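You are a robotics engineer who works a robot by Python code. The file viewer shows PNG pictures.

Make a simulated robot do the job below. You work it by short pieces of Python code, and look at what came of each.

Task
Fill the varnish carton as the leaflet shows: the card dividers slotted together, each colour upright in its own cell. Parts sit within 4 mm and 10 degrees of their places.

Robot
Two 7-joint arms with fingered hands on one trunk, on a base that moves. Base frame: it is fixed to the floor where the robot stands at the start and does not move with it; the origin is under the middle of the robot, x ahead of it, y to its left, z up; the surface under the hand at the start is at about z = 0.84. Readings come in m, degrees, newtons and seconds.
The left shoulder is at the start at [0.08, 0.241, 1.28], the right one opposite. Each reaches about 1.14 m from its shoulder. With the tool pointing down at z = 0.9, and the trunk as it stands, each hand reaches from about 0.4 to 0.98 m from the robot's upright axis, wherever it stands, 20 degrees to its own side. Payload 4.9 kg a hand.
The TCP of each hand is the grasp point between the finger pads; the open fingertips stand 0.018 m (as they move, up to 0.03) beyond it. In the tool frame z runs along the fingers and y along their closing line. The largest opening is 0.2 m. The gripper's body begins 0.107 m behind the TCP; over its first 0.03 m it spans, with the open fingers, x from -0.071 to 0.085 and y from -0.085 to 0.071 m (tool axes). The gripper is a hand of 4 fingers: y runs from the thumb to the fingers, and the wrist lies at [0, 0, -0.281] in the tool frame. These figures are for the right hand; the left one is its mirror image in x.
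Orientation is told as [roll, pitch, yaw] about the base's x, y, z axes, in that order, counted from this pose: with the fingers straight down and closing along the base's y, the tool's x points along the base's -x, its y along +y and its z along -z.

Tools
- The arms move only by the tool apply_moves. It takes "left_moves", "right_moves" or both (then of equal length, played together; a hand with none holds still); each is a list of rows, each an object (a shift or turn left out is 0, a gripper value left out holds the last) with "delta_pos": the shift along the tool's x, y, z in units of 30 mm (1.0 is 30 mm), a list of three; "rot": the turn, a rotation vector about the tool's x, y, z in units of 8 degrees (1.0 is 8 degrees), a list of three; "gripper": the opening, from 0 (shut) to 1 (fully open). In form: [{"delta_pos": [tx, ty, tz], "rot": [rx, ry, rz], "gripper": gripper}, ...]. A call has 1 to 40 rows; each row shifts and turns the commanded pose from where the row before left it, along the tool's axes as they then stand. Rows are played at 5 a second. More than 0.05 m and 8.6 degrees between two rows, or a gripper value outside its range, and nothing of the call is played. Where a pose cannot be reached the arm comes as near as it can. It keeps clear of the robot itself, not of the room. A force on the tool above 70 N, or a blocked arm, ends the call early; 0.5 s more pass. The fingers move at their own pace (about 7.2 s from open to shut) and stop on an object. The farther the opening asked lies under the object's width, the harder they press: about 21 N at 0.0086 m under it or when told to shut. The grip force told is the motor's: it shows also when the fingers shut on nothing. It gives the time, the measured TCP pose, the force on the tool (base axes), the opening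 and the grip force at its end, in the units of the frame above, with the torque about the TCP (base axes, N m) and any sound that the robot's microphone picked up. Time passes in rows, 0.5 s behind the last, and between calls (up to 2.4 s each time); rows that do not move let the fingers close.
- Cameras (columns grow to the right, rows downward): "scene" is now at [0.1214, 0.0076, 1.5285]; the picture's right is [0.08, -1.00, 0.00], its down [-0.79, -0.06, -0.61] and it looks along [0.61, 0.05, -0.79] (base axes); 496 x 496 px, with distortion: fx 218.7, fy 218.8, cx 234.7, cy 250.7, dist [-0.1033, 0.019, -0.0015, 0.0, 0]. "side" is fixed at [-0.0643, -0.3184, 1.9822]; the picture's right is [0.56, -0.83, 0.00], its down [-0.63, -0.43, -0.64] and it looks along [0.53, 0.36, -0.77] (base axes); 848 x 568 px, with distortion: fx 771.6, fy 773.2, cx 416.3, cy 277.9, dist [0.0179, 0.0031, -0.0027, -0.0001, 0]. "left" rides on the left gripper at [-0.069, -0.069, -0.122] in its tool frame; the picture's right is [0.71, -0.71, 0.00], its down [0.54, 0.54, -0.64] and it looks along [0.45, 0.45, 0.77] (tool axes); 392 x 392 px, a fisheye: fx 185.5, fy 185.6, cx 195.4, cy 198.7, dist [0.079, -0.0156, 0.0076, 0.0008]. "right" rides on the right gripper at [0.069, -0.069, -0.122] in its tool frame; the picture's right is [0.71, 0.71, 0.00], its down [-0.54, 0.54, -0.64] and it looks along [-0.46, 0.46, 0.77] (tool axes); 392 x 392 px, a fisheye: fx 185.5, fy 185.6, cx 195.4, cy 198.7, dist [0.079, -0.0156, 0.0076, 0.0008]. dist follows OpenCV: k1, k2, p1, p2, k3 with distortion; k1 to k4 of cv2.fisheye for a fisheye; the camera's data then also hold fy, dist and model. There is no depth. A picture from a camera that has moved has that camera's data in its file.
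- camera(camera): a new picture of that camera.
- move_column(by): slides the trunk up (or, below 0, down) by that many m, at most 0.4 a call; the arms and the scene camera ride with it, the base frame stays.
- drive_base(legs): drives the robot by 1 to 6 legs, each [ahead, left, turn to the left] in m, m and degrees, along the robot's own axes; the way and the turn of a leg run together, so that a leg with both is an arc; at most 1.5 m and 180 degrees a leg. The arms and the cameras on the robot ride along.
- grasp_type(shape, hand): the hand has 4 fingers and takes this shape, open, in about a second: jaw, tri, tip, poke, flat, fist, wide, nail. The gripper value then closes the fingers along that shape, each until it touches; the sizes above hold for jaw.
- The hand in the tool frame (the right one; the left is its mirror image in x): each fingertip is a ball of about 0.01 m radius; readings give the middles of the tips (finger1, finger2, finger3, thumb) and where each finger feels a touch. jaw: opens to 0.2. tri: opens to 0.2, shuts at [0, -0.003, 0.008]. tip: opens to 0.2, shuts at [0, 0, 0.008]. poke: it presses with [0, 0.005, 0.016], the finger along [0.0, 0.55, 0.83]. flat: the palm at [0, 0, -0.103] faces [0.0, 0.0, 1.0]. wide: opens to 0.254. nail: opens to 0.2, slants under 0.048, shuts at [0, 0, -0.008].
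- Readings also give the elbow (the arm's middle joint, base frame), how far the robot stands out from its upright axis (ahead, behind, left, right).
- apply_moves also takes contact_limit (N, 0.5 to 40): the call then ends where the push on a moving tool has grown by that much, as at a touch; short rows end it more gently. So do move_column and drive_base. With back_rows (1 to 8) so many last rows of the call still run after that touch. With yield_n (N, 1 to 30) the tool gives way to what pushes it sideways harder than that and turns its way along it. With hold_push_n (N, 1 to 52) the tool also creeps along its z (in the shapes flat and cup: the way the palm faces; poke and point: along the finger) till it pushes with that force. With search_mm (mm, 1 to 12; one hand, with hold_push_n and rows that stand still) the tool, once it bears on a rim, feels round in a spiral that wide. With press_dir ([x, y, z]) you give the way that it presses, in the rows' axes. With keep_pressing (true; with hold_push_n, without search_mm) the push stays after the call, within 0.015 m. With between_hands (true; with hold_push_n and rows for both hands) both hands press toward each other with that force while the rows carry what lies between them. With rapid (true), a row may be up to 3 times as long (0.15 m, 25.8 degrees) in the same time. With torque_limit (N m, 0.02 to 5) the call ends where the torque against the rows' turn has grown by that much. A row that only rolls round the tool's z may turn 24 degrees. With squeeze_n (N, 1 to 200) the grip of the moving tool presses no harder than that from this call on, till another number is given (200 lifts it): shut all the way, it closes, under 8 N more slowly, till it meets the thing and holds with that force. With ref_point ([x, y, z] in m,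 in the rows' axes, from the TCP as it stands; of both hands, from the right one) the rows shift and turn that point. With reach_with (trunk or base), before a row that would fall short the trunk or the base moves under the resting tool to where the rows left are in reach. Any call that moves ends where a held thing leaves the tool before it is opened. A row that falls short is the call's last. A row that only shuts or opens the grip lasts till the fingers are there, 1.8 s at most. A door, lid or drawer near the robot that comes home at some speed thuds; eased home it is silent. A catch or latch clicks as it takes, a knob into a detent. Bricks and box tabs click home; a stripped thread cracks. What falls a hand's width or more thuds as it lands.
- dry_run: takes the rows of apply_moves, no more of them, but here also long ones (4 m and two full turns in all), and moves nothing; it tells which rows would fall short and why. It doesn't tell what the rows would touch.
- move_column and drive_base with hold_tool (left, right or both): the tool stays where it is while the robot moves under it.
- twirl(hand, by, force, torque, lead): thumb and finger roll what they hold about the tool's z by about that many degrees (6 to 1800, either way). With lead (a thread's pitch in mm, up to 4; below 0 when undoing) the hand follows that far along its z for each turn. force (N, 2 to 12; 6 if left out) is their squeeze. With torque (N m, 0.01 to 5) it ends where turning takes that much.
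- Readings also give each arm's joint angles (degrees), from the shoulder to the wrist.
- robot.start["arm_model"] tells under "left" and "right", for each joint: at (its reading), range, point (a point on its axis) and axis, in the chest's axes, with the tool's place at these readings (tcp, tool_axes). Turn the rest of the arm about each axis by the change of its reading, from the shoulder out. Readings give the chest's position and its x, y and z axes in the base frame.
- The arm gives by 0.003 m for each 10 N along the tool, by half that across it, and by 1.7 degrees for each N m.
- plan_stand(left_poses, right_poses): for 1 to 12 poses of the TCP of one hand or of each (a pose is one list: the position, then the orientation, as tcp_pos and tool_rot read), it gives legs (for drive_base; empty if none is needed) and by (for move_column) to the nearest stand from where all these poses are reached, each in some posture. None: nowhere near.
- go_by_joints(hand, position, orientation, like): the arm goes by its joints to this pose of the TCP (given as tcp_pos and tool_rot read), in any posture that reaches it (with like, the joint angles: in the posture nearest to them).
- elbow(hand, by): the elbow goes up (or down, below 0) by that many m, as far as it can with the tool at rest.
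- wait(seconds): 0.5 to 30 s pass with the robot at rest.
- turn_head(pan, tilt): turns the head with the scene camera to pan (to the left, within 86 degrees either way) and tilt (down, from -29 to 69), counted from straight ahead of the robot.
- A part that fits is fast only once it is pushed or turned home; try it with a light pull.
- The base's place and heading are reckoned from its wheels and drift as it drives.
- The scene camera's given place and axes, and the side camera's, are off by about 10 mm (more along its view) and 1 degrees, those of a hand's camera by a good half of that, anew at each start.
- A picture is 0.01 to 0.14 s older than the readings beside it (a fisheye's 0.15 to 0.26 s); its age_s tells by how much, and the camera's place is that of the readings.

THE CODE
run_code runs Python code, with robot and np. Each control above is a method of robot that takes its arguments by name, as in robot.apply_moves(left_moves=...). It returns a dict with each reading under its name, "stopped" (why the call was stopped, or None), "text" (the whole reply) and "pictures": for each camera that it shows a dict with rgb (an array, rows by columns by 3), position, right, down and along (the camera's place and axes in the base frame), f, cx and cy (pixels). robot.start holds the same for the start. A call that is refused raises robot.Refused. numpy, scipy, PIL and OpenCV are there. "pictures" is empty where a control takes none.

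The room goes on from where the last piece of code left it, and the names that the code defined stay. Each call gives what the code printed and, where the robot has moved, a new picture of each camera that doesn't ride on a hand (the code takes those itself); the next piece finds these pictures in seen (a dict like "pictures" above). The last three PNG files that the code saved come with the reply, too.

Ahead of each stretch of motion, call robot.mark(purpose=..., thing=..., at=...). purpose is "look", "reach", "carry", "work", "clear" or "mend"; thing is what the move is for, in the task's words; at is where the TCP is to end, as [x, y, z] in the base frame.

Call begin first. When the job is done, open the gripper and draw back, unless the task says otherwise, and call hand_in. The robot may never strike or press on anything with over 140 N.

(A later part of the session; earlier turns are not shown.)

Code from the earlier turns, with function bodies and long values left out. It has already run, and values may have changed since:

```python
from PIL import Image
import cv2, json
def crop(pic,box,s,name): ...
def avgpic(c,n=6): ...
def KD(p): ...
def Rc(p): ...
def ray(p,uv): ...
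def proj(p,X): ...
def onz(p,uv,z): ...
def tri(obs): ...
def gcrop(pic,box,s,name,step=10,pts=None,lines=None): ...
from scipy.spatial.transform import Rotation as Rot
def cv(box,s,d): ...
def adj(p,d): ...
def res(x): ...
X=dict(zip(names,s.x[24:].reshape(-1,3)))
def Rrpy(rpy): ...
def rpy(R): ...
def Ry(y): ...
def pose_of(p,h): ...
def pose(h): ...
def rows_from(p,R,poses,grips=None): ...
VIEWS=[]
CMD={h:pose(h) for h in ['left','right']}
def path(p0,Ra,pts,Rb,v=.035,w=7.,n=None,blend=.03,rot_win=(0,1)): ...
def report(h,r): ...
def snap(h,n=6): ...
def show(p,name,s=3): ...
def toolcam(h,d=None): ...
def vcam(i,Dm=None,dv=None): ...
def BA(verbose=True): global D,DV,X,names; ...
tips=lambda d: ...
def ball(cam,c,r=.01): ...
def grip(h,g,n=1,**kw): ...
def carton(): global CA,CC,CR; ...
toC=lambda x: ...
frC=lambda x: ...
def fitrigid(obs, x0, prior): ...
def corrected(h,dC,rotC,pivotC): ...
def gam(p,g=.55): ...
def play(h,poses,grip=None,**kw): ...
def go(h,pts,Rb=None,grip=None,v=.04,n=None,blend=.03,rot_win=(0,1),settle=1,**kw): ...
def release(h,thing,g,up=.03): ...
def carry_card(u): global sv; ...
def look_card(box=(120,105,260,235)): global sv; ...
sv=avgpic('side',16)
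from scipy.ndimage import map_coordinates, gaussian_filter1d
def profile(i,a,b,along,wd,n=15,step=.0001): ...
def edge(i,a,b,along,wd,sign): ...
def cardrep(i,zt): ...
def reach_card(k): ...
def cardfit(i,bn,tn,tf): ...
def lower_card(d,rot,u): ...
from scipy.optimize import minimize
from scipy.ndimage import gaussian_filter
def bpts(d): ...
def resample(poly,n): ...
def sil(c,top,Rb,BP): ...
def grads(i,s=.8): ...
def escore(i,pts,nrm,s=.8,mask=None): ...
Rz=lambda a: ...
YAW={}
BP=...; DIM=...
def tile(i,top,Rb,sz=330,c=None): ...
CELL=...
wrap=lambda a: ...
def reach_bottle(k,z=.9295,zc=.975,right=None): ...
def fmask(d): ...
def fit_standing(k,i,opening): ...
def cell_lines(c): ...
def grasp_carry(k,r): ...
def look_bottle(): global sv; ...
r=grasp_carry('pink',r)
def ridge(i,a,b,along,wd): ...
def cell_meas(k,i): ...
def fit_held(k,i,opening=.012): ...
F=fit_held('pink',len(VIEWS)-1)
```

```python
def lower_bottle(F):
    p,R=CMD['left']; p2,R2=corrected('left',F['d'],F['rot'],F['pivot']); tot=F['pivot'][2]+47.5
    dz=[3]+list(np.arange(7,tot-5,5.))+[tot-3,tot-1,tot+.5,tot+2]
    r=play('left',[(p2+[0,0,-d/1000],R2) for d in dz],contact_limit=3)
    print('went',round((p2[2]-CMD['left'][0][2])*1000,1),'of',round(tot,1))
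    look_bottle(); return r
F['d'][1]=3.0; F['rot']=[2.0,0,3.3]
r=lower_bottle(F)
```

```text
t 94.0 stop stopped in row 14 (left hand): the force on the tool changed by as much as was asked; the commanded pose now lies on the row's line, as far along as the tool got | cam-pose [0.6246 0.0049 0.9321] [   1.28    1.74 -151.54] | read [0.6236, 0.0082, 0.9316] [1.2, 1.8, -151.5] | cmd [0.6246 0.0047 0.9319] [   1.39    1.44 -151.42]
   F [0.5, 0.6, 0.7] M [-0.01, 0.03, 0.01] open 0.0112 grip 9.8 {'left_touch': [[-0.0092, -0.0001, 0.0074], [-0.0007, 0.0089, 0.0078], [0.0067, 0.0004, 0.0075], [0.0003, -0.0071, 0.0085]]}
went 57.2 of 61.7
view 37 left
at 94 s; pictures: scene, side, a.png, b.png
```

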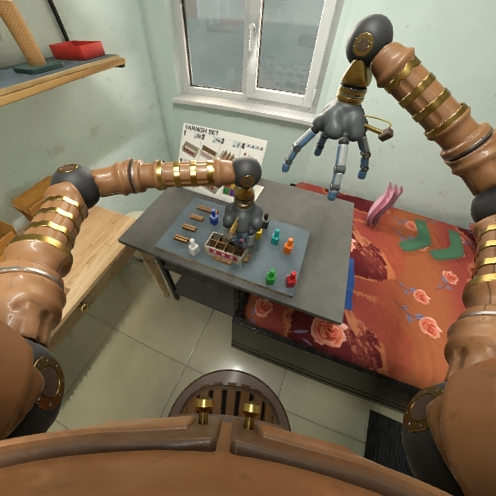

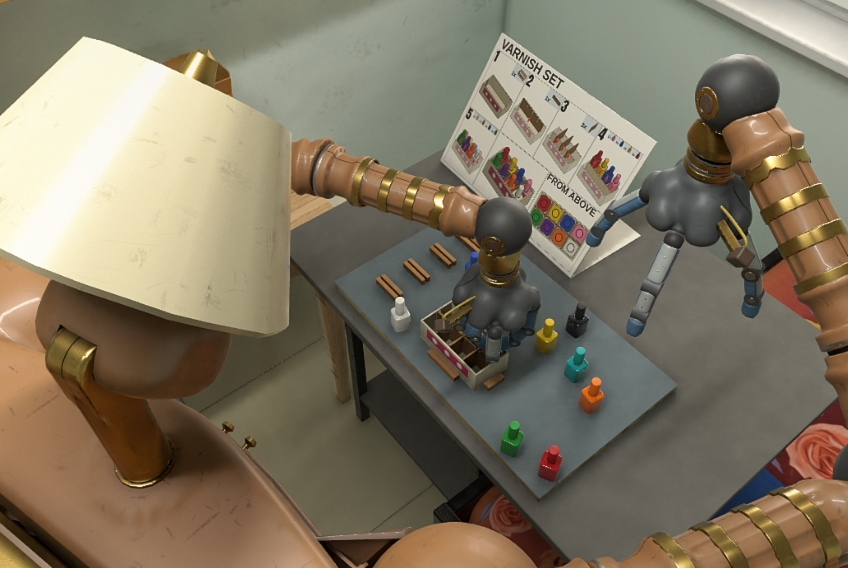

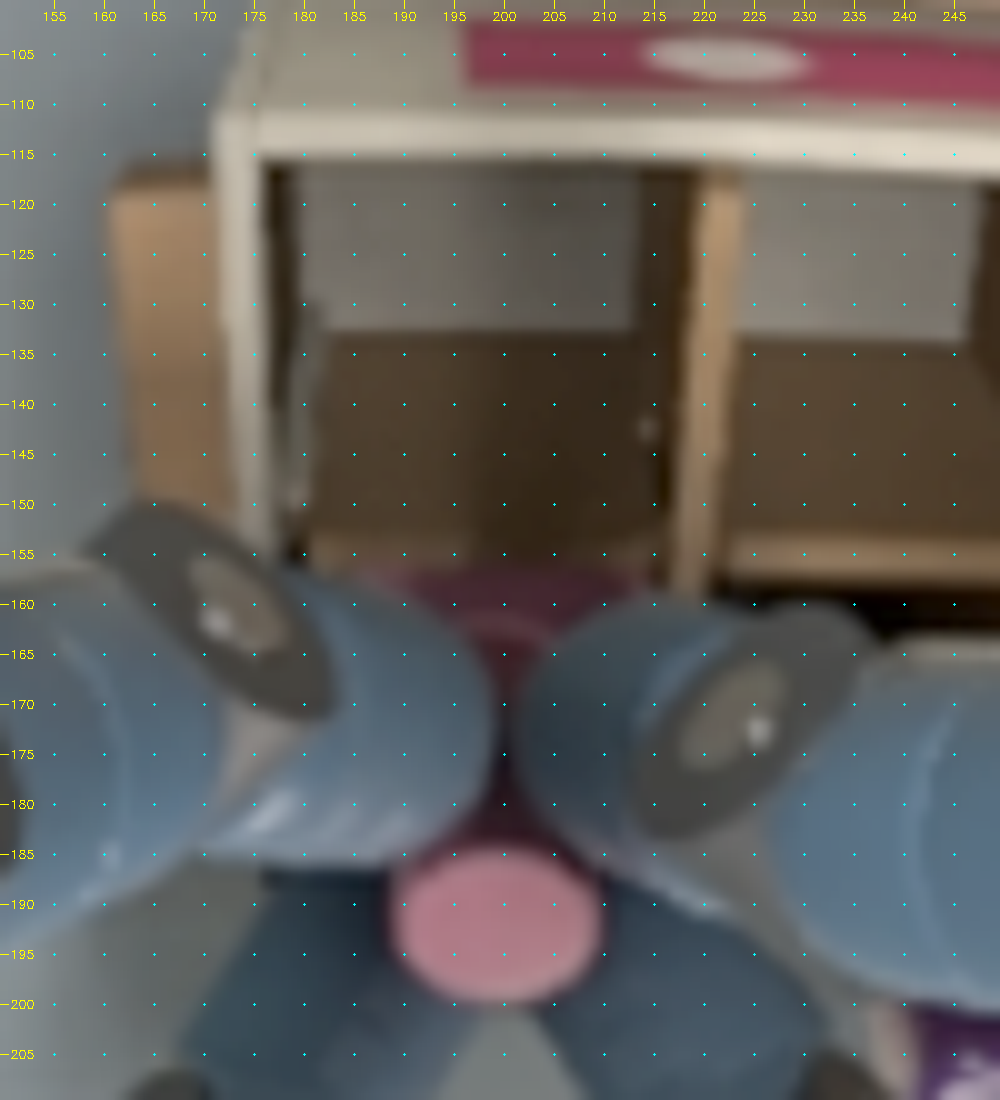

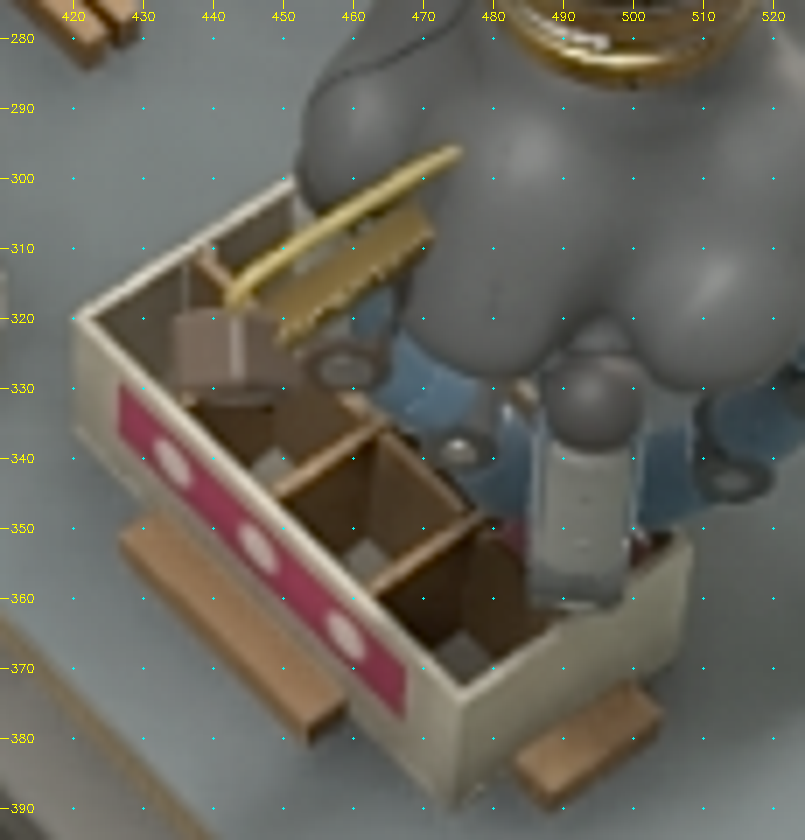

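```python
def release(h,thing,g,up=.028):
    p,R=CMD[h]
    robot.mark(purpose='clear',thing=thing,at=[float(p[0]),float(p[1]),float(p[2]+up)])
    return play(h,[(p,R)]+[(p+[0,0,up*f],R) for f in (.2,.6,1)],g)
def grasp_carry(k,r):
    i=len(VIEWS)-1; top,yaw=fit_standing(k,i,r['left_opening']); yaw=(yaw+2*YAW[k])/3
    d=top+[0,0,.0005]-pose_of(VIEWS[i],'left')[0]
    assert np.linalg.norm(d[:2])<.007 and abs(d[2])<.005
    p,R=CMD['left']
    r=play('left',[(p+d*.8,R)]*2,[.15,0],squeeze_n=10)
    assert 'left_touch' in r and .009<r['left_opening']<.02
    p=CMD['left'][0]; T=frC(np.r_[np.array(CELL[k])/1000+[0,.001],0])
    robot.mark(purpose='carry',thing=k+' varnish bottle',at=[float(T[0]),float(T[1]),.933])
    r=go('left',[[p[0],p[1],1.03],[T[0],T[1],1.03],[T[0],T[1],.989]],rpy(R)[2]-wrap(yaw-CA),blend=.03,rot_win=(.2,.92))
    look_bottle(); return r
r=release('left','pink varnish bottle',.115)
r=reach_bottle('blue')
Image.open('b.png').save('d.png')
assert not r['stopped']
r=grasp_carry('blue',r)
F=fit_held('blue',len(VIEWS)-1); print(F)
Image.open('d.png').save('d2.png')
```

```text
t 96.1 stop None | cam-pose [0.624  0.0075 0.9598] [   1.31    1.7  -151.46] | read [0.6233, 0.0068, 0.9595] [1.4, 1.7, -151.5] | cmd [0.6246 0.0047 0.9599] [   1.39    1.44 -151.42]
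   F [-0.7, -0.2, 0.1] M [0.03, 0.01, -0.03] open 0.0222 grip 0.0 {}
t 98.6 stop None | cam-pose [0.7744 0.135  0.9293] [  -0.21    0.12 -173.78] | read [0.7727, 0.1363, 0.9297] [-0.2, 0.2, -174.0] | cmd [0.7733 0.1333 0.9295] [   0.     0.  -173.9]
   F [0.2, 0.2, -0.4] M [0.03, -0.05, 0.02] open 0.0376 grip 0.1 {}
view 38 left
cap rel [-1.0434 -1.6384 -0.6083]
standing fit [ 1.68 -2.63 -0.07  0.89] yaw 53.8 cap-tcp [ 0.6 -4.3 -0.7]
t 100.5 stop None | cam-pose [0.7732 0.1326 0.9296] [  -0.32    0.22 -173.73] | read [0.7735, 0.131, 0.9299] [-0.3, 0.2, -173.9] | cmd [0.7739 0.1299 0.9294] [   0.     0.  -173.9]
   F [0.7, -0.9, 0.9] M [0.0, -0.03, 0.01] open 0.0097 grip 7.0 {'left_touch': [[-0.0099, -0.0003, 0.0082], [-0.0004, 0.0096, 0.0098], [0.0069, 0.0, 0.0091], [-0.0003, -0.0072, 0.0086]]}
t 103.3 stop None | cam-pose [0.6349 0.0381 0.9887] [   0.17    0.1  -153.05] | read [0.6345, 0.0386, 0.9869] [0.2, 0.1, -153.0] | cmd [0.6343 0.0379 0.989 ] [   0.      0.   -152.98]
   F [-0.5, -0.1, -0.8] M [0.02, 0.01, -0.02] open 0.0099 grip 6.7 {'left_touch': [[-0.0089, -0.0001, 0.0083], [-0.0002, 0.0094, 0.0082], [0.0073, -0.0005, 0.0092], [0.0004, -0.0066, 0.0097]]}
view 39 left
u lines [[0.7, 0.4, 0.7], [36.5, 36.5, 36.5]] front rim [-33.9 -34.  -33.8] long 2.4999999999999987
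held [ 0.82  0.97  0.36 -1.24  0.01 -0.39] top [18.3 20.4 83.9] bottom [18.3 18.8  9.8] yaw -2.1 | cell 18.5 20.2 0.2
{'d': [np.float64(0.20403947107350717), np.float64(1.367046976481717), 0], 'rot': [np.float64(1.2380408811565162), np.float64(-0.007542403150467116), np.float64(2.291544680624219)], 'pivot': array([18.321 , 18.783 ,  9.8479])}
at 103 s; pictures: scene, side, b.png, c.png, d2.png
```

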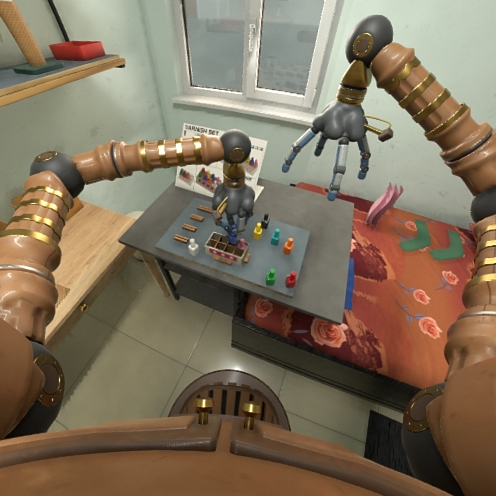

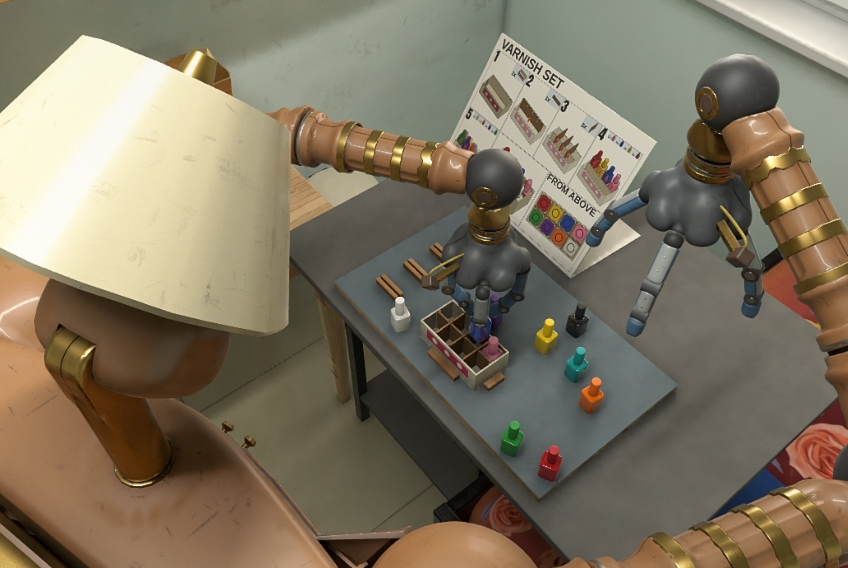

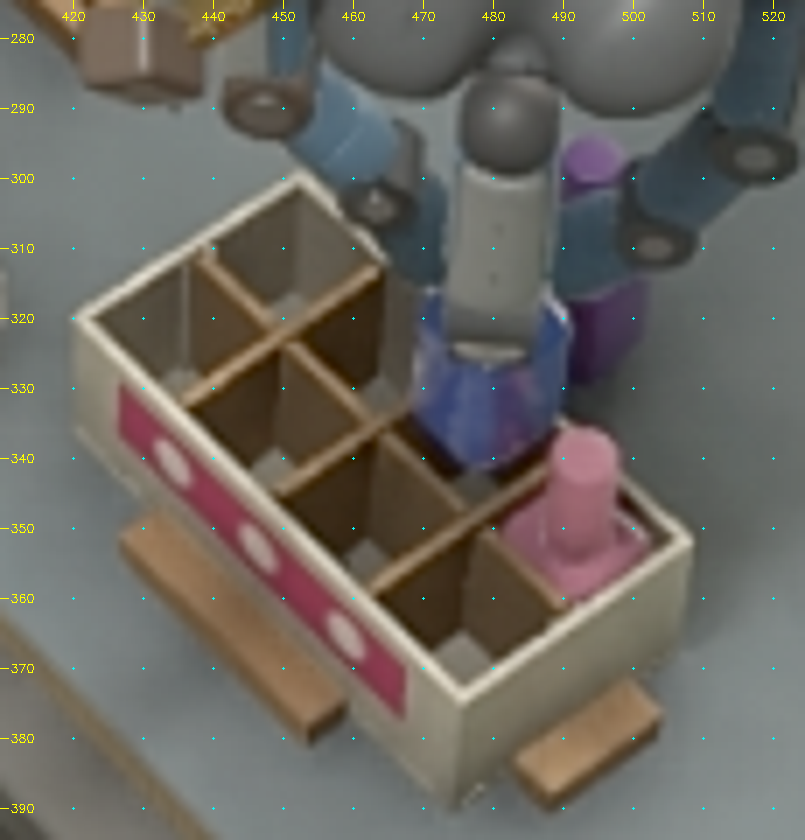

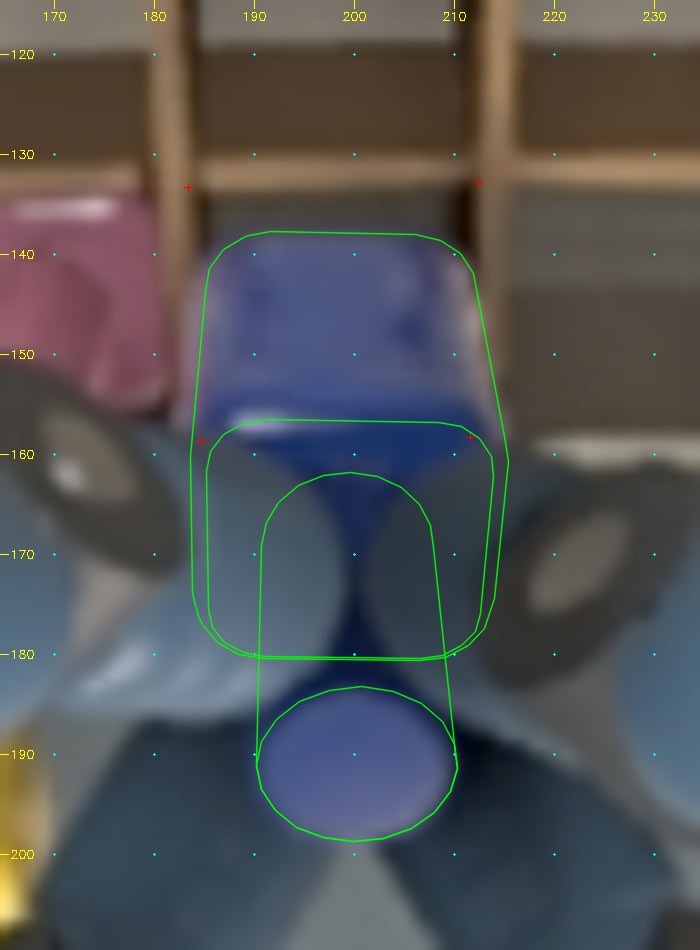

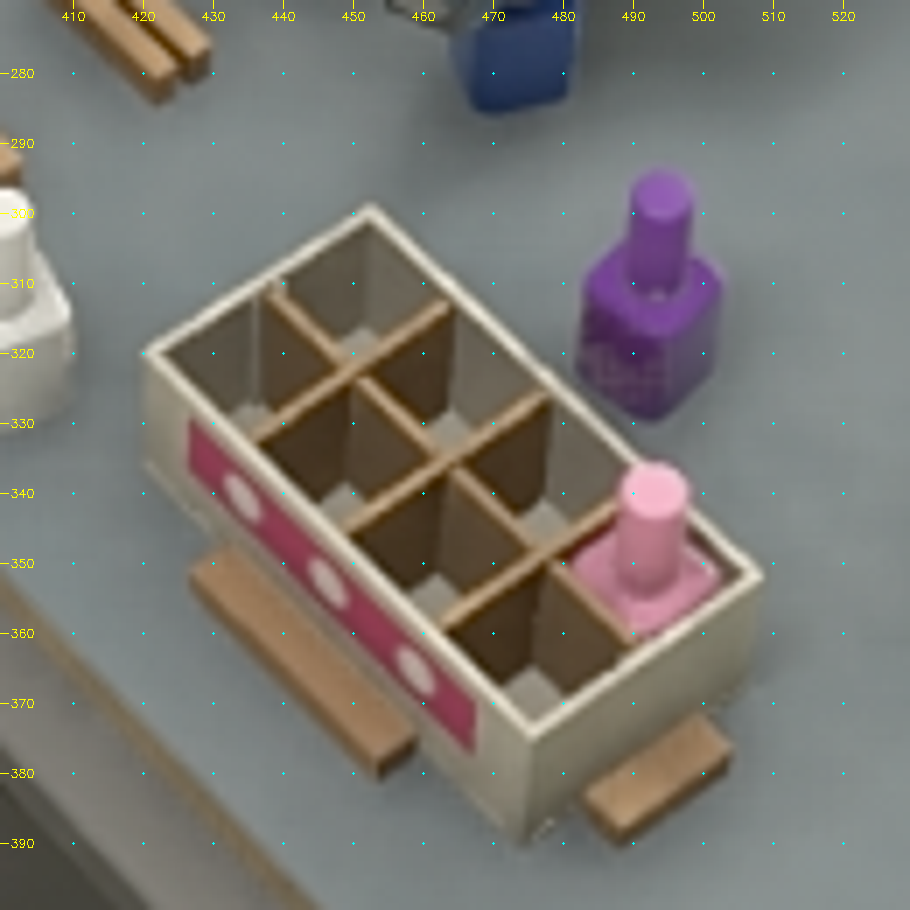

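```python
F['rot']=[1.0,0,1.6]
r=lower_bottle(F)
seqL=[([.634,.038,.975],-152),([.712,-.052,.975],-148),([.712,-.052,1.03],-148),([.503,-.171,.93],-123),([.503,-.171,1.03],-123),([.648,-.17,1.03],-159),([.648,-.17,.93],-159)]
seqR=[([.62,-.46,1.19],0)]*len(seqL)
print(robot.dry_run(left_moves=rows_from(*CMD['left'],[(np.array(a),Ry(b)) for a,b in seqL]),right_moves=rows_from(*CMD['right'],[(np.array(a),Ry(b)) for a,b in seqR]))['text'])
```

```text
t 106.8 stop stopped in row 15 (left hand): the force on the tool changed by as much as was asked; the commanded pose now lies on the row's line, as far along as the tool got | cam-pose [0.6328 0.0386 0.9319] [   0.78    0.6  -151.21] | read [0.6317, 0.04, 0.9338] [0.6, 0.7, -151.2] | cmd [0.6343 0.0377 0.9328] [   0.71    0.71 -151.38]
   F [-0.6, 0.2, -0.4] M [0.05, -0.03, -0.04] open 0.01 grip 8.0 {'left_touch': [[-0.0095, -0.0001, 0.0077], [0.0001, 0.0084, 0.0076], [0.0068, -0.0003, 0.0079], [0.0003, -0.0077, 0.0088]]}
went 56.2 of 57.3
view 40 left
every row is in reach
left fingertips at the last pose, as now bent (base frame): [[0.631, -0.174, 0.921], [0.652, -0.184, 0.921], [0.659, -0.164, 0.921], [0.641, -0.156, 0.921]]
right fingertips at the last pose, as now bent (base frame): [[0.507, -0.461, 1.183], [0.616, -0.352, 1.183], [0.725, -0.461, 1.183], [0.616, -0.571, 1.183]]
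at 107 s; pictures: scene, side, a.png, b.png
```

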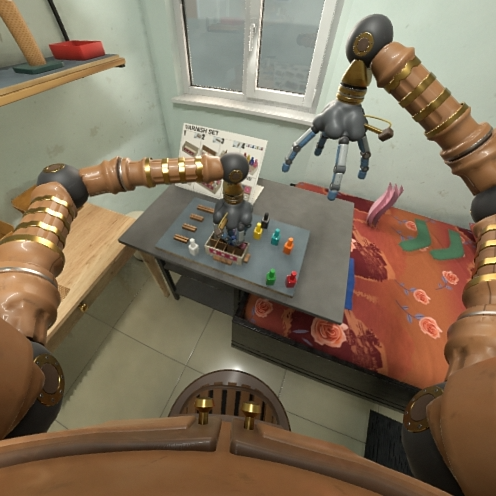

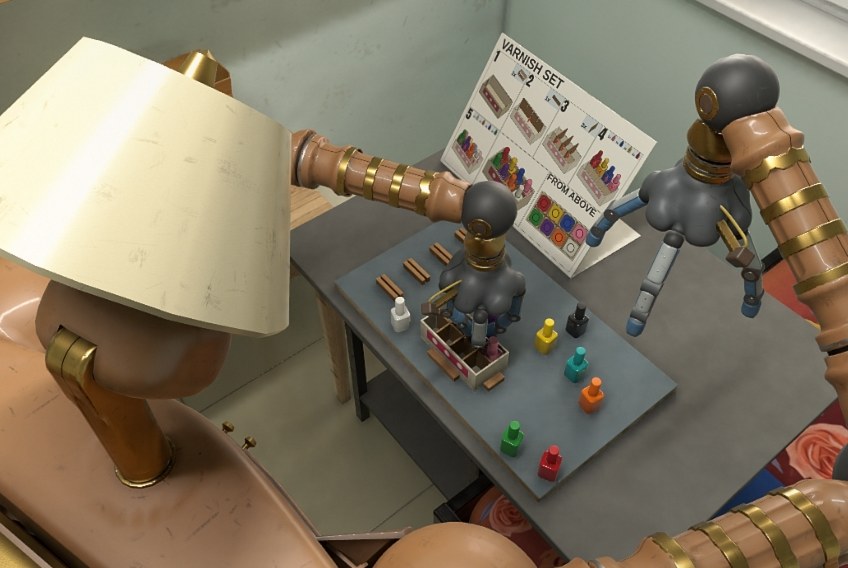

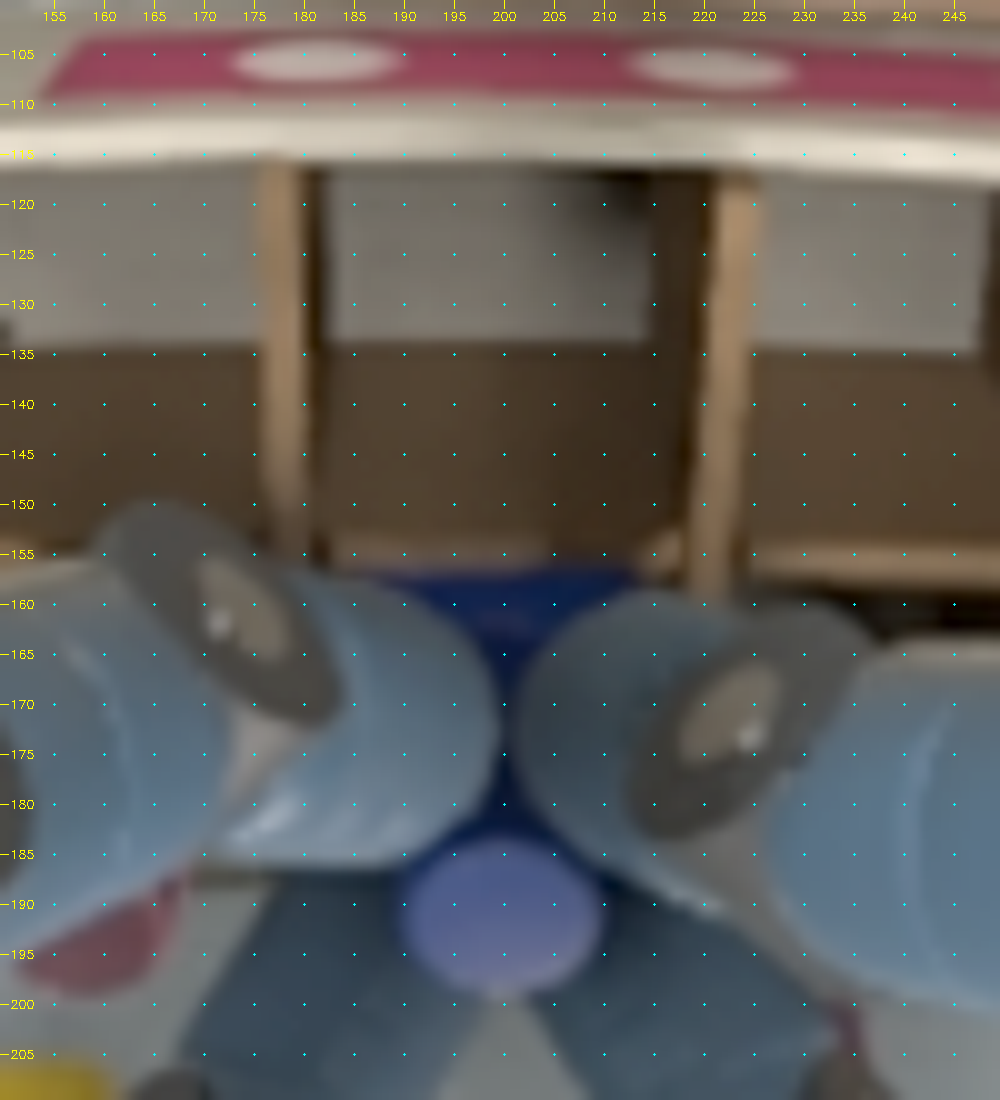

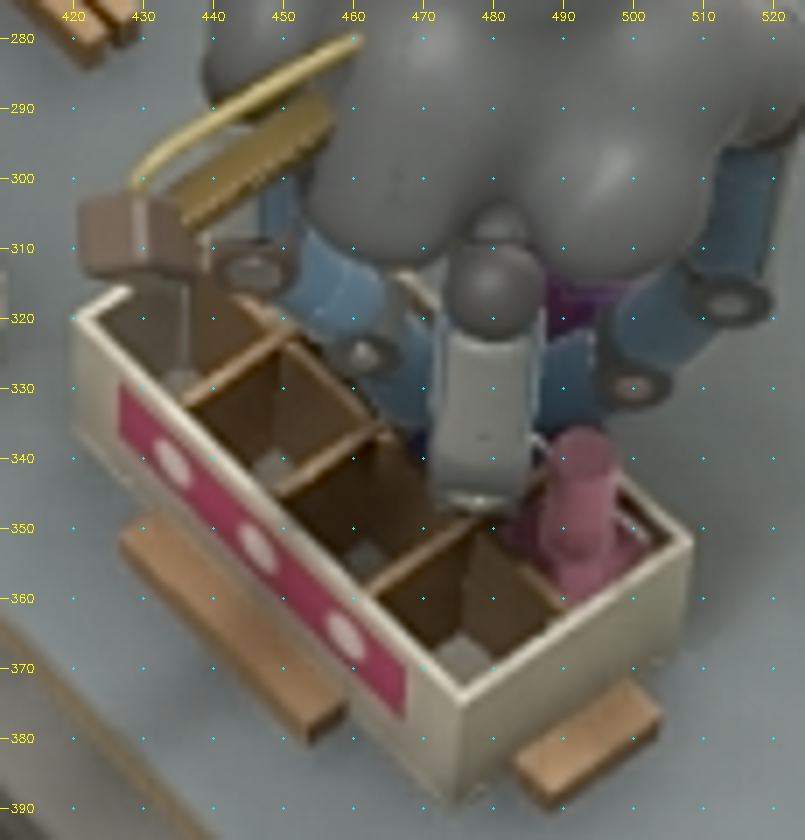

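```python
def reach_bottle(k,z=.9285,zc=.975,right=None,off=(.001,-.002)):
    T=np.array([X[k][0]+off[0],X[k][1]+off[1],z]); yaw=CA-45+wrap(YAW[k]-CA)
    robot.mark(purpose='reach',thing=k+' varnish bottle',at=[float(T[0]),float(T[1]),z])
    p=CMD['left'][0]
    ps=path(*CMD['left'],[[p[0],p[1],zc],[T[0],T[1],zc],T],Ry(yaw),v=.04,n=12 if right is not None else None,blend=.025,rot_win=(.08,.9)); ps+=[ps[-1]]
    kw={}
    if right is not None:
        pr=path(*CMD['right'],[right],CMD['right'][1],n=9); pr+=[pr[-1]]*(len(ps)-9); kw['right_moves']=rows_from(*CMD['right'],pr); CMD['right']=pr[-1]
    r=play('left',ps,.19,**kw)
    v=snap('left'); i=len(VIEWS)-1
    sv=avgpic('side'); gcrop(gam(sv,.7),(400,270,530,400),7,'d.png')
    return r
def fetch(prev,k,**kw):
    global F
    release('left',prev+' varnish bottle',.11)
    r=reach_bottle(k,**kw); assert not r['stopped']
    r=grasp_carry(k,r); a=Image.open('c.png').copy()
    F=fit_held(k,len(VIEWS)-1); print({q:np.round(F[q],1) for q in F})
    b=Image.open('d.png'); im=Image.new('RGB',(a.width+b.width,max(a.height,b.height))); im.paste(a,(0,0)); im.paste(b,(a.width,0)); im.save('d2.png')
    return r
r=fetch('blue','yellow',right=[.62,-.46,1.19])
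```

```text
t 109.0 stop None | cam-pose [0.633  0.0385 0.9616] [   0.72    0.67 -151.29] | read [0.632, 0.0389, 0.9602] [0.6, 0.7, -151.4] | cmd [0.6343 0.0377 0.9608] [   0.71    0.71 -151.38]
   F [1.3, 0.7, -0.3] M [-0.01, 0.01, -0.02] open 0.0215 grip 0.1 {}
t 112.4 stop None | cam-pose [ 0.7129 -0.0547  0.9262] [   0.02    0.16 -148.32] | read [0.7121, -0.054, 0.9256] [-0.1, 0.2, -148.3] | cmd [ 0.7148 -0.0537  0.9285] [   0.     0.  -148.2]
   F [-0.1, 0.9, -0.2] M [0.01, -0.01, 0.03] open 0.0374 grip 0.1 {}
view 41 left
standing fit [-0.85 -3.16  0.58  0.84] yaw 79.3 cap-tcp [ 0.1 -0.2  3. ]
t 114.3 stop None | cam-pose [ 0.7141 -0.0533  0.9276] [   0.01    0.18 -148.24] | read [0.7129, -0.0545, 0.9274] [-0.2, 0.2, -148.3] | cmd [ 0.7148 -0.0539  0.9313] [   0.     0.  -148.2]
   F [-0.3, -0.2, 0.4] M [-0.02, -0.01, -0.01] open 0.0096 grip 10.1 {'left_touch': [[-0.0085, -0.0004, 0.0079], [-0.0005, 0.0094, 0.0096], [0.0071, -0.0002, 0.0083], [0.0, -0.0069, 0.0076]]}
t 116.9 stop None | cam-pose [0.6439 0.0718 0.9877] [  -0.18    0.28 -152.72] | read [0.6427, 0.0736, 0.9872] [-0.2, 0.2, -152.8] | cmd [0.6448 0.0721 0.989 ] [   0.      0.   -152.93]
   F [0.0, -0.1, -1.1] M [-0.03, 0.01, -0.04] open 0.0096 grip 10.1 {'left_touch': [[-0.0089, 0.0005, 0.0079], [-0.0002, 0.0086, 0.0089], [0.008, -0.0003, 0.0081], [0.0, -0.0066, 0.0075]]}
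view 42 left
u lines [[-34.6, -35.2, -35.8], [0.8, 0.6, 0.8]] front rim [-33.8 -33.7 -33.5] long 2.8000000000000003
held [ 0.93  1.68  1.34 -2.06  0.3  -0.3 ] top [-16.4  19.8  83.9] bottom [-16.8  17.1   9.9] yaw -1.5 | cell -17.4 20.4 0.2
{'d': array([-0.6,  3.2,  0. ]), 'rot': array([ 2.1, -0.3,  1.7]), 'pivot': array([-16.8,  17.1,   9.9])}
at 117 s; pictures: scene, side, b.png, c.png, d2.png
```

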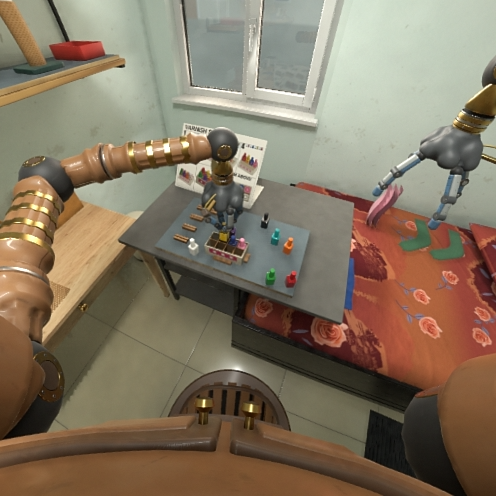

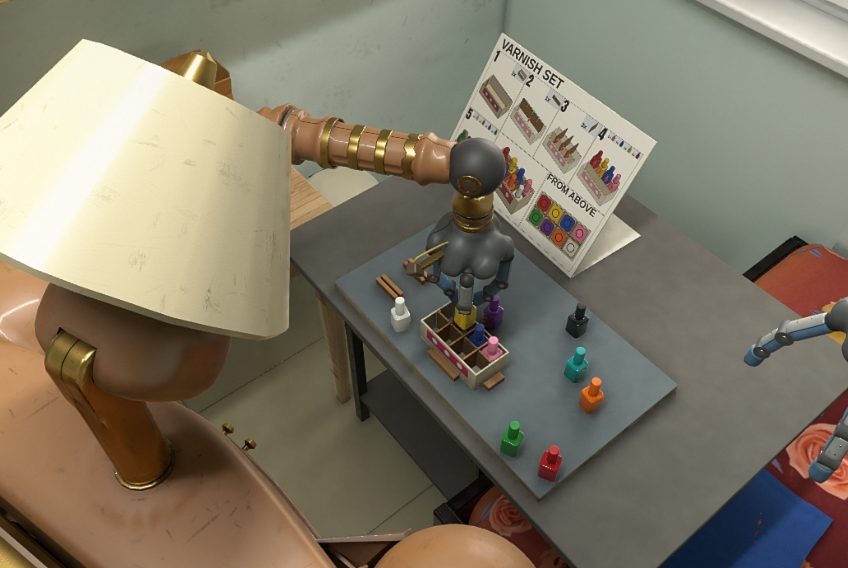

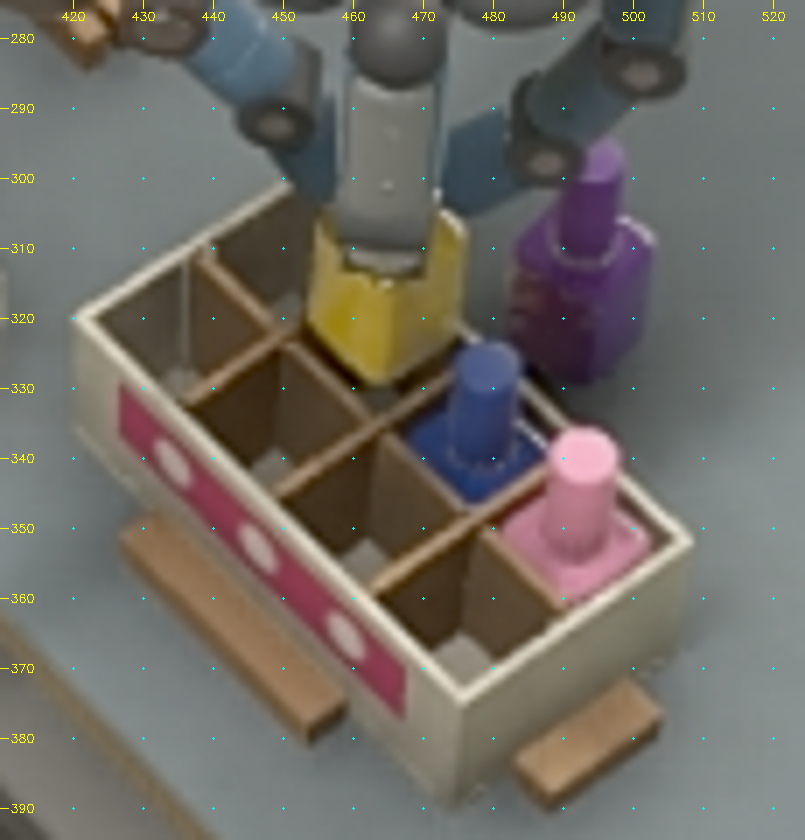

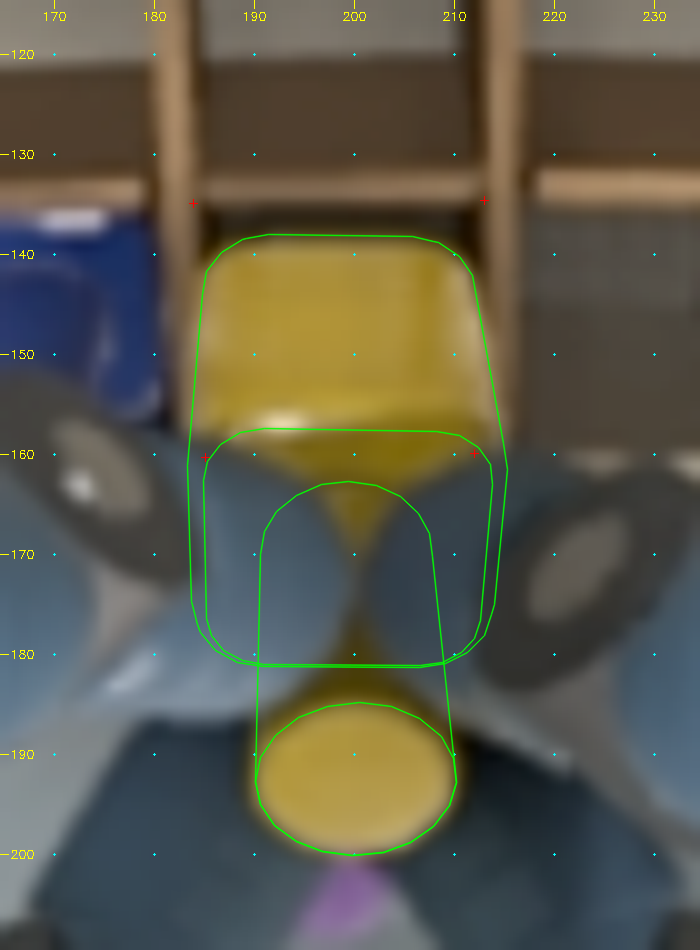

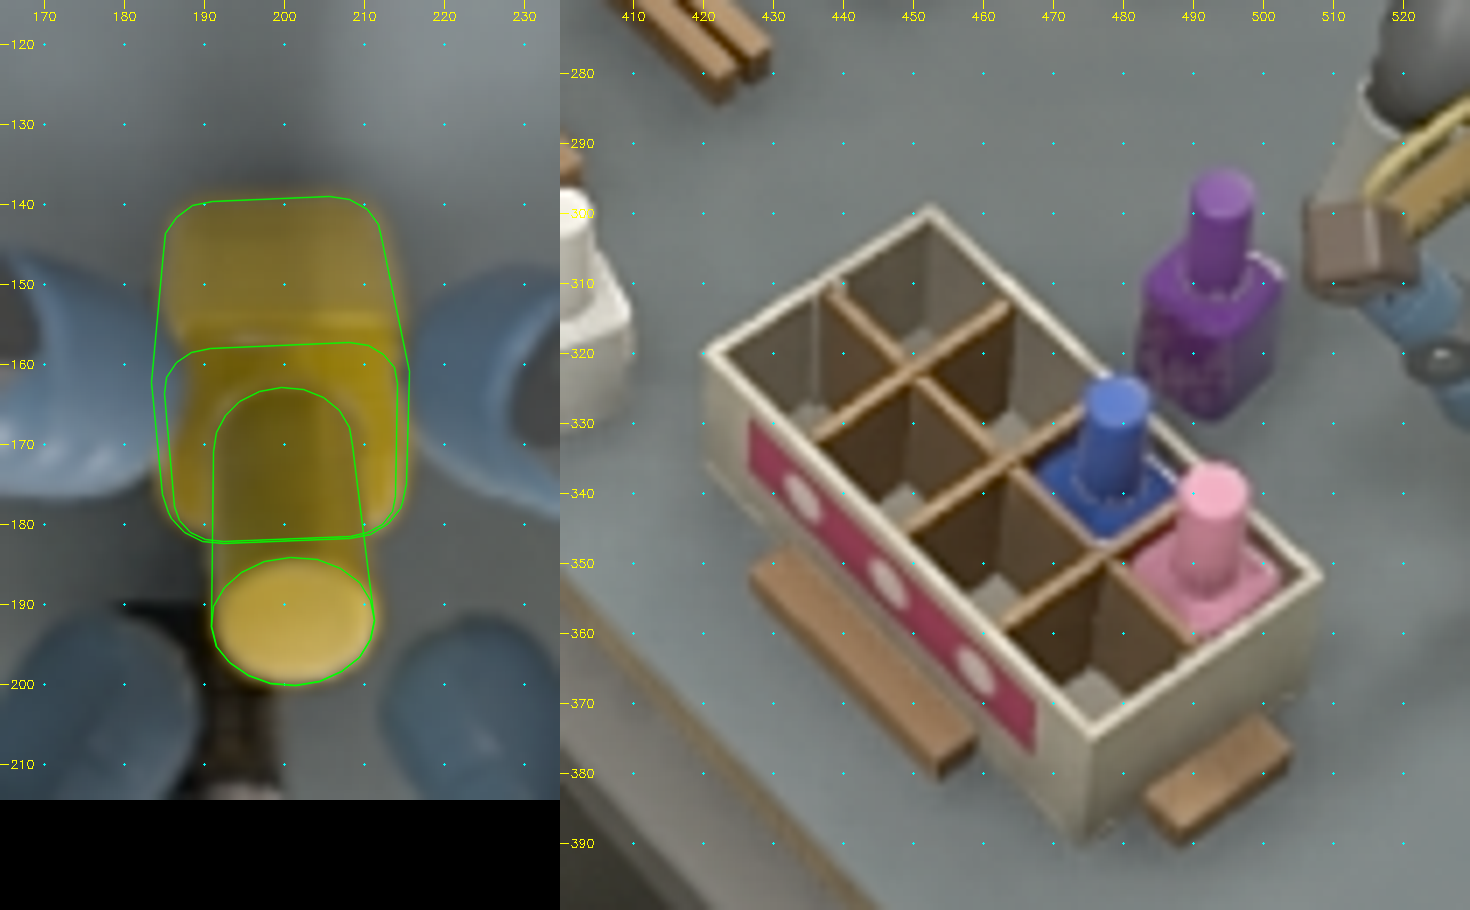

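```python
F['d'][1]=2.9; F['rot']=[1.5,0,.9]
r=lower_bottle(F)
```

```text
t 120.6 stop stopped in row 15 (left hand): the force on the tool changed by as much as was asked; the commanded pose now lies on the row's line, as far along as the tool got | cam-pose [0.646  0.0715 0.9311] [   0.87    1.05 -152.27] | read [0.6453, 0.0734, 0.9304] [0.9, 1.1, -152.3] | cmd [0.6459 0.0725 0.9308] [   1.05    1.07 -152.02]
   F [-1.1, -0.7, 0.9] M [-0.01, 0.01, -0.01] open 0.0105 grip 9.9 {'left_touch': [[-0.0092, -0.0001, 0.0082], [-0.0007, 0.0088, 0.0082], [0.0067, -0.0004, 0.0087], [-0.0005, -0.0068, 0.0079]]}
went 58.2 of 57.4
view 43 left
at 121 s; pictures: scene, side, a.png, b.png
```

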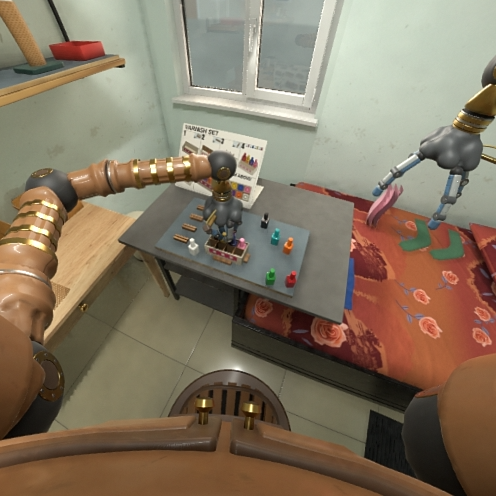

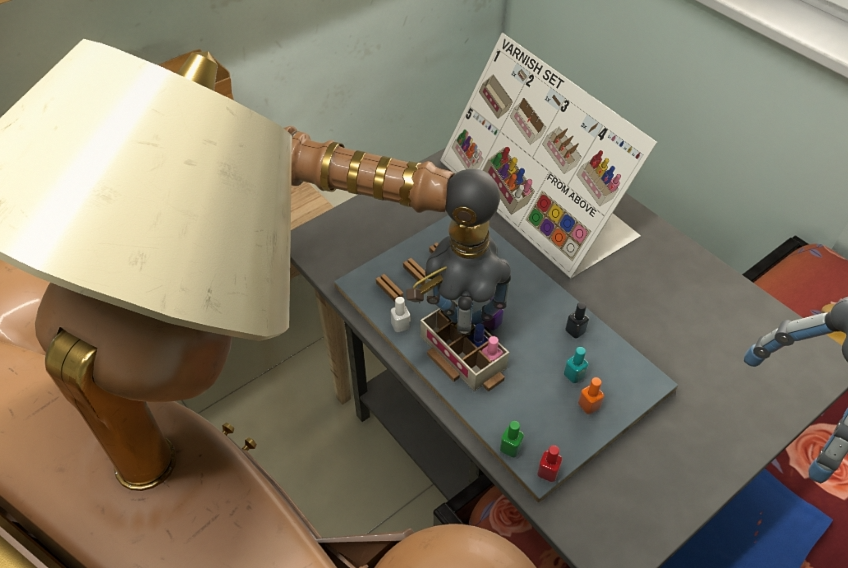

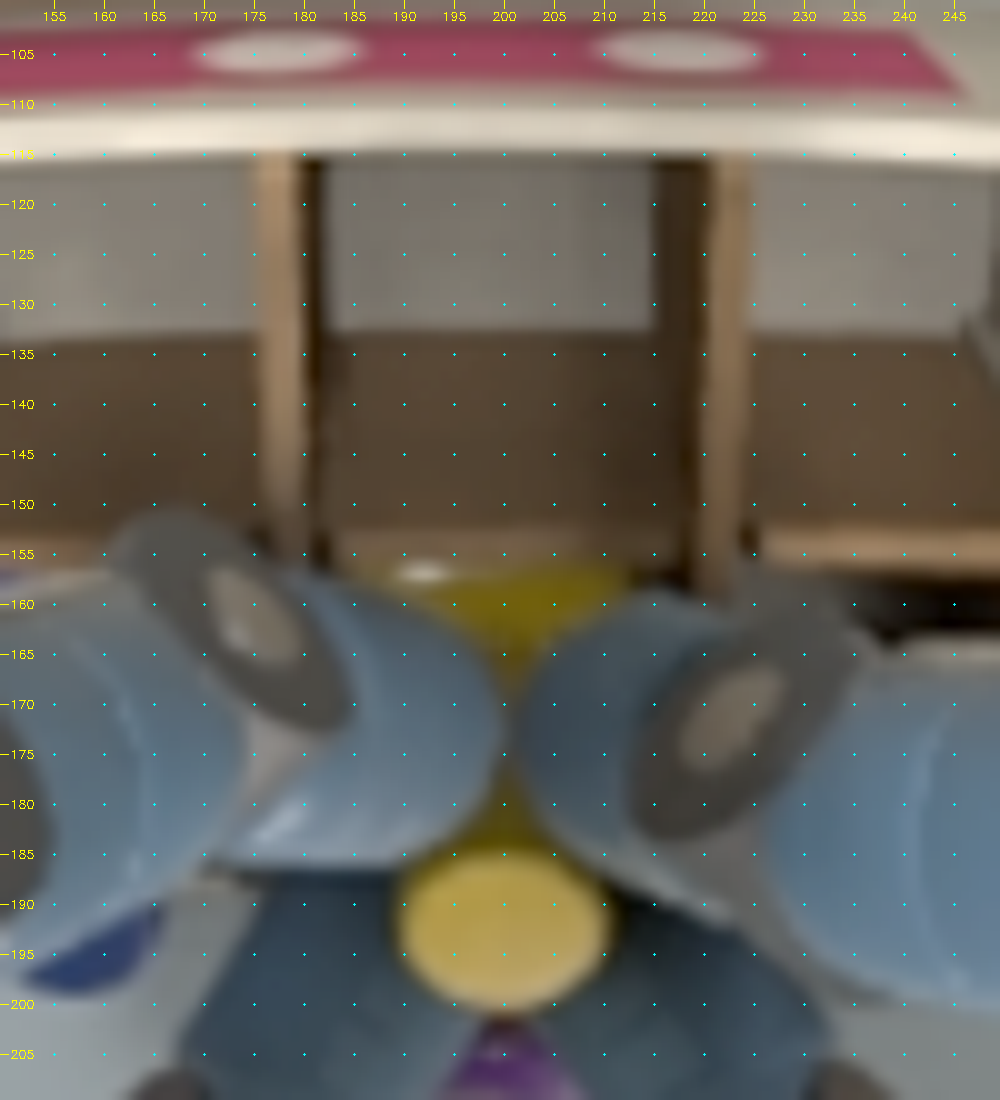

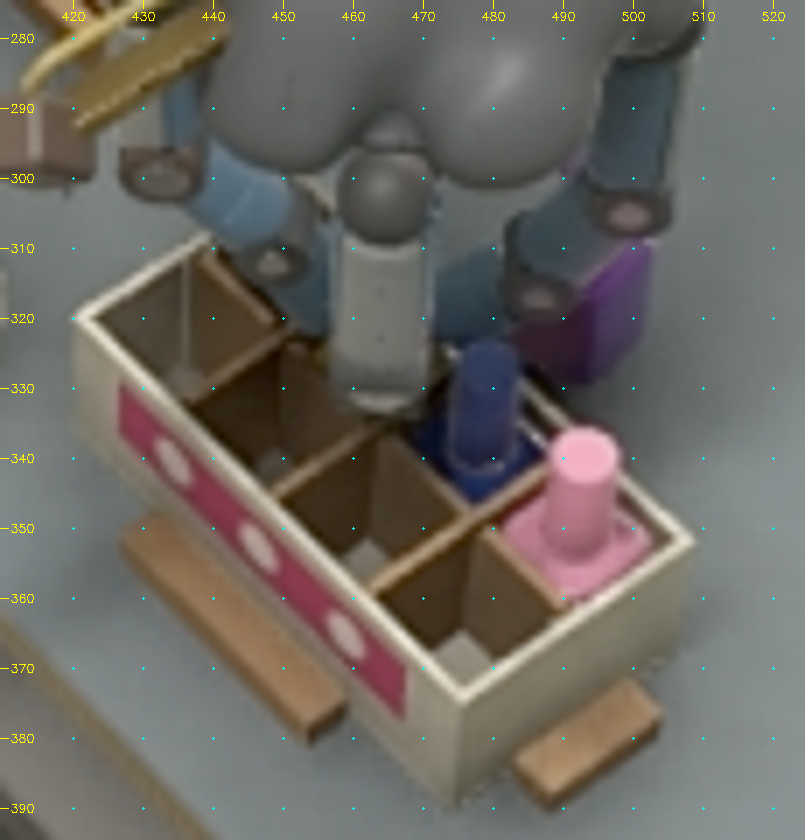

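```python
def grasp_carry(k,r):
    i=len(VIEWS)-1; top,yaw=fit_standing(k,i,r['left_opening']); yaw=(yaw-2.6+YAW[k])/2
    d=top+[0,0,.0003]-pose_of(VIEWS[i],'left')[0]
    assert np.linalg.norm(d[:2])<.007 and abs(d[2])<.005
    p,R=CMD['left']
    r=play('left',[(p+d*.85,R)]*2,[.15,0],squeeze_n=10)
    assert 'left_touch' in r and .008<r['left_opening']<.02
    p=CMD['left'][0]; T=frC(np.r_[np.array(CELL[k])/1000+[0,.0015],0])
    robot.mark(purpose='carry',thing=k+' varnish bottle',at=[float(T[0]),float(T[1]),.932])
    r=go('left',[[p[0],p[1],1.03],[T[0],T[1],1.03],[T[0],T[1],.989]],rpy(R)[2]-wrap(yaw-CA),blend=.03,rot_win=(.2,.92))
    look_bottle(); return r
r=fetch('yellow','red',off=(.0005,-.002))
```

```text
t 122.5 stop None | cam-pose [0.6468 0.073  0.9592] [   0.91    1.25 -152.29] | read [0.6454, 0.0735, 0.9596] [0.9, 1.2, -152.3] | cmd [0.6459 0.0725 0.9588] [   1.05    1.07 -152.02]
   F [0.0, -0.2, 0.3] M [-0.01, 0.05, 0.02] open 0.0236 grip 0.0 {}
t 125.4 stop None | cam-pose [ 0.5041 -0.1721  0.929 ] [   0.01    0.21 -123.05] | read [0.5034, -0.1716, 0.929] [0.0, 0.1, -123.1] | cmd [ 0.5058 -0.1726  0.9285] [   0.    0. -123.]
   F [0.6, -0.8, -0.8] M [-0.01, -0.02, -0.02] open 0.0399 grip 0.0 {}
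view 44 left
standing fit [-2.22 -0.47 -0.82 -0.11] yaw 11.7 cap-tcp [-1.   1.1 -1.1]
t 127.3 stop None | cam-pose [ 0.5031 -0.1715  0.9291] [   0.05    0.14 -123.1 ] | read [0.5031, -0.1716, 0.9288] [0.0, 0.0, -123.1] | cmd [ 0.505  -0.1716  0.9278] [   0.    0. -123.]
   F [-0.7, -0.6, -0.5] M [0.02, 0.0, 0.0] open 0.0113 grip 9.4 {'left_touch': [[-0.0077, 0.0001, 0.008], [0.0002, 0.008, 0.009], [0.0083, -0.0002, 0.008], [-0.0005, -0.0079, 0.008]]}
t 131.1 stop None | cam-pose [0.6553 0.1067 0.9876] [   0.01    0.08 -150.54] | read [0.6545, 0.1073, 0.9883] [0.0, 0.1, -150.5] | cmd [0.6558 0.1061 0.989 ] [   0.      0.   -150.63]
   F [-0.4, -0.9, -0.4] M [0.01, 0.0, -0.03] open 0.0113 grip 10.1 {'left_touch': [[-0.0083, 0.0005, 0.0082], [0.0007, 0.0085, 0.0082], [0.0074, -0.0001, 0.0078], [-0.0002, -0.0081, 0.0083]]}
view 45 left
u lines [[-71.4, -71.4, -71.4], [-35.3, -36.0, -35.9]] front rim [-33.9 -33.8 -33.8] long 2.0999999999999996
held [-0.13  0.94  0.83 -0.46 -1.06  0.4 ] top [-54.2  19.7  83.2] bottom [-52.8  19.1   9.2] yaw 2.8 | cell -53.7 20.0 0.0
{'d': array([-0.9,  0.9,  0. ]), 'rot': array([ 0.5,  1.1, -2.8]), 'pivot': array([-52.8,  19.1,   9.2])}
at 131 s; pictures: scene, side, b.png, c.png, d2.png
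```

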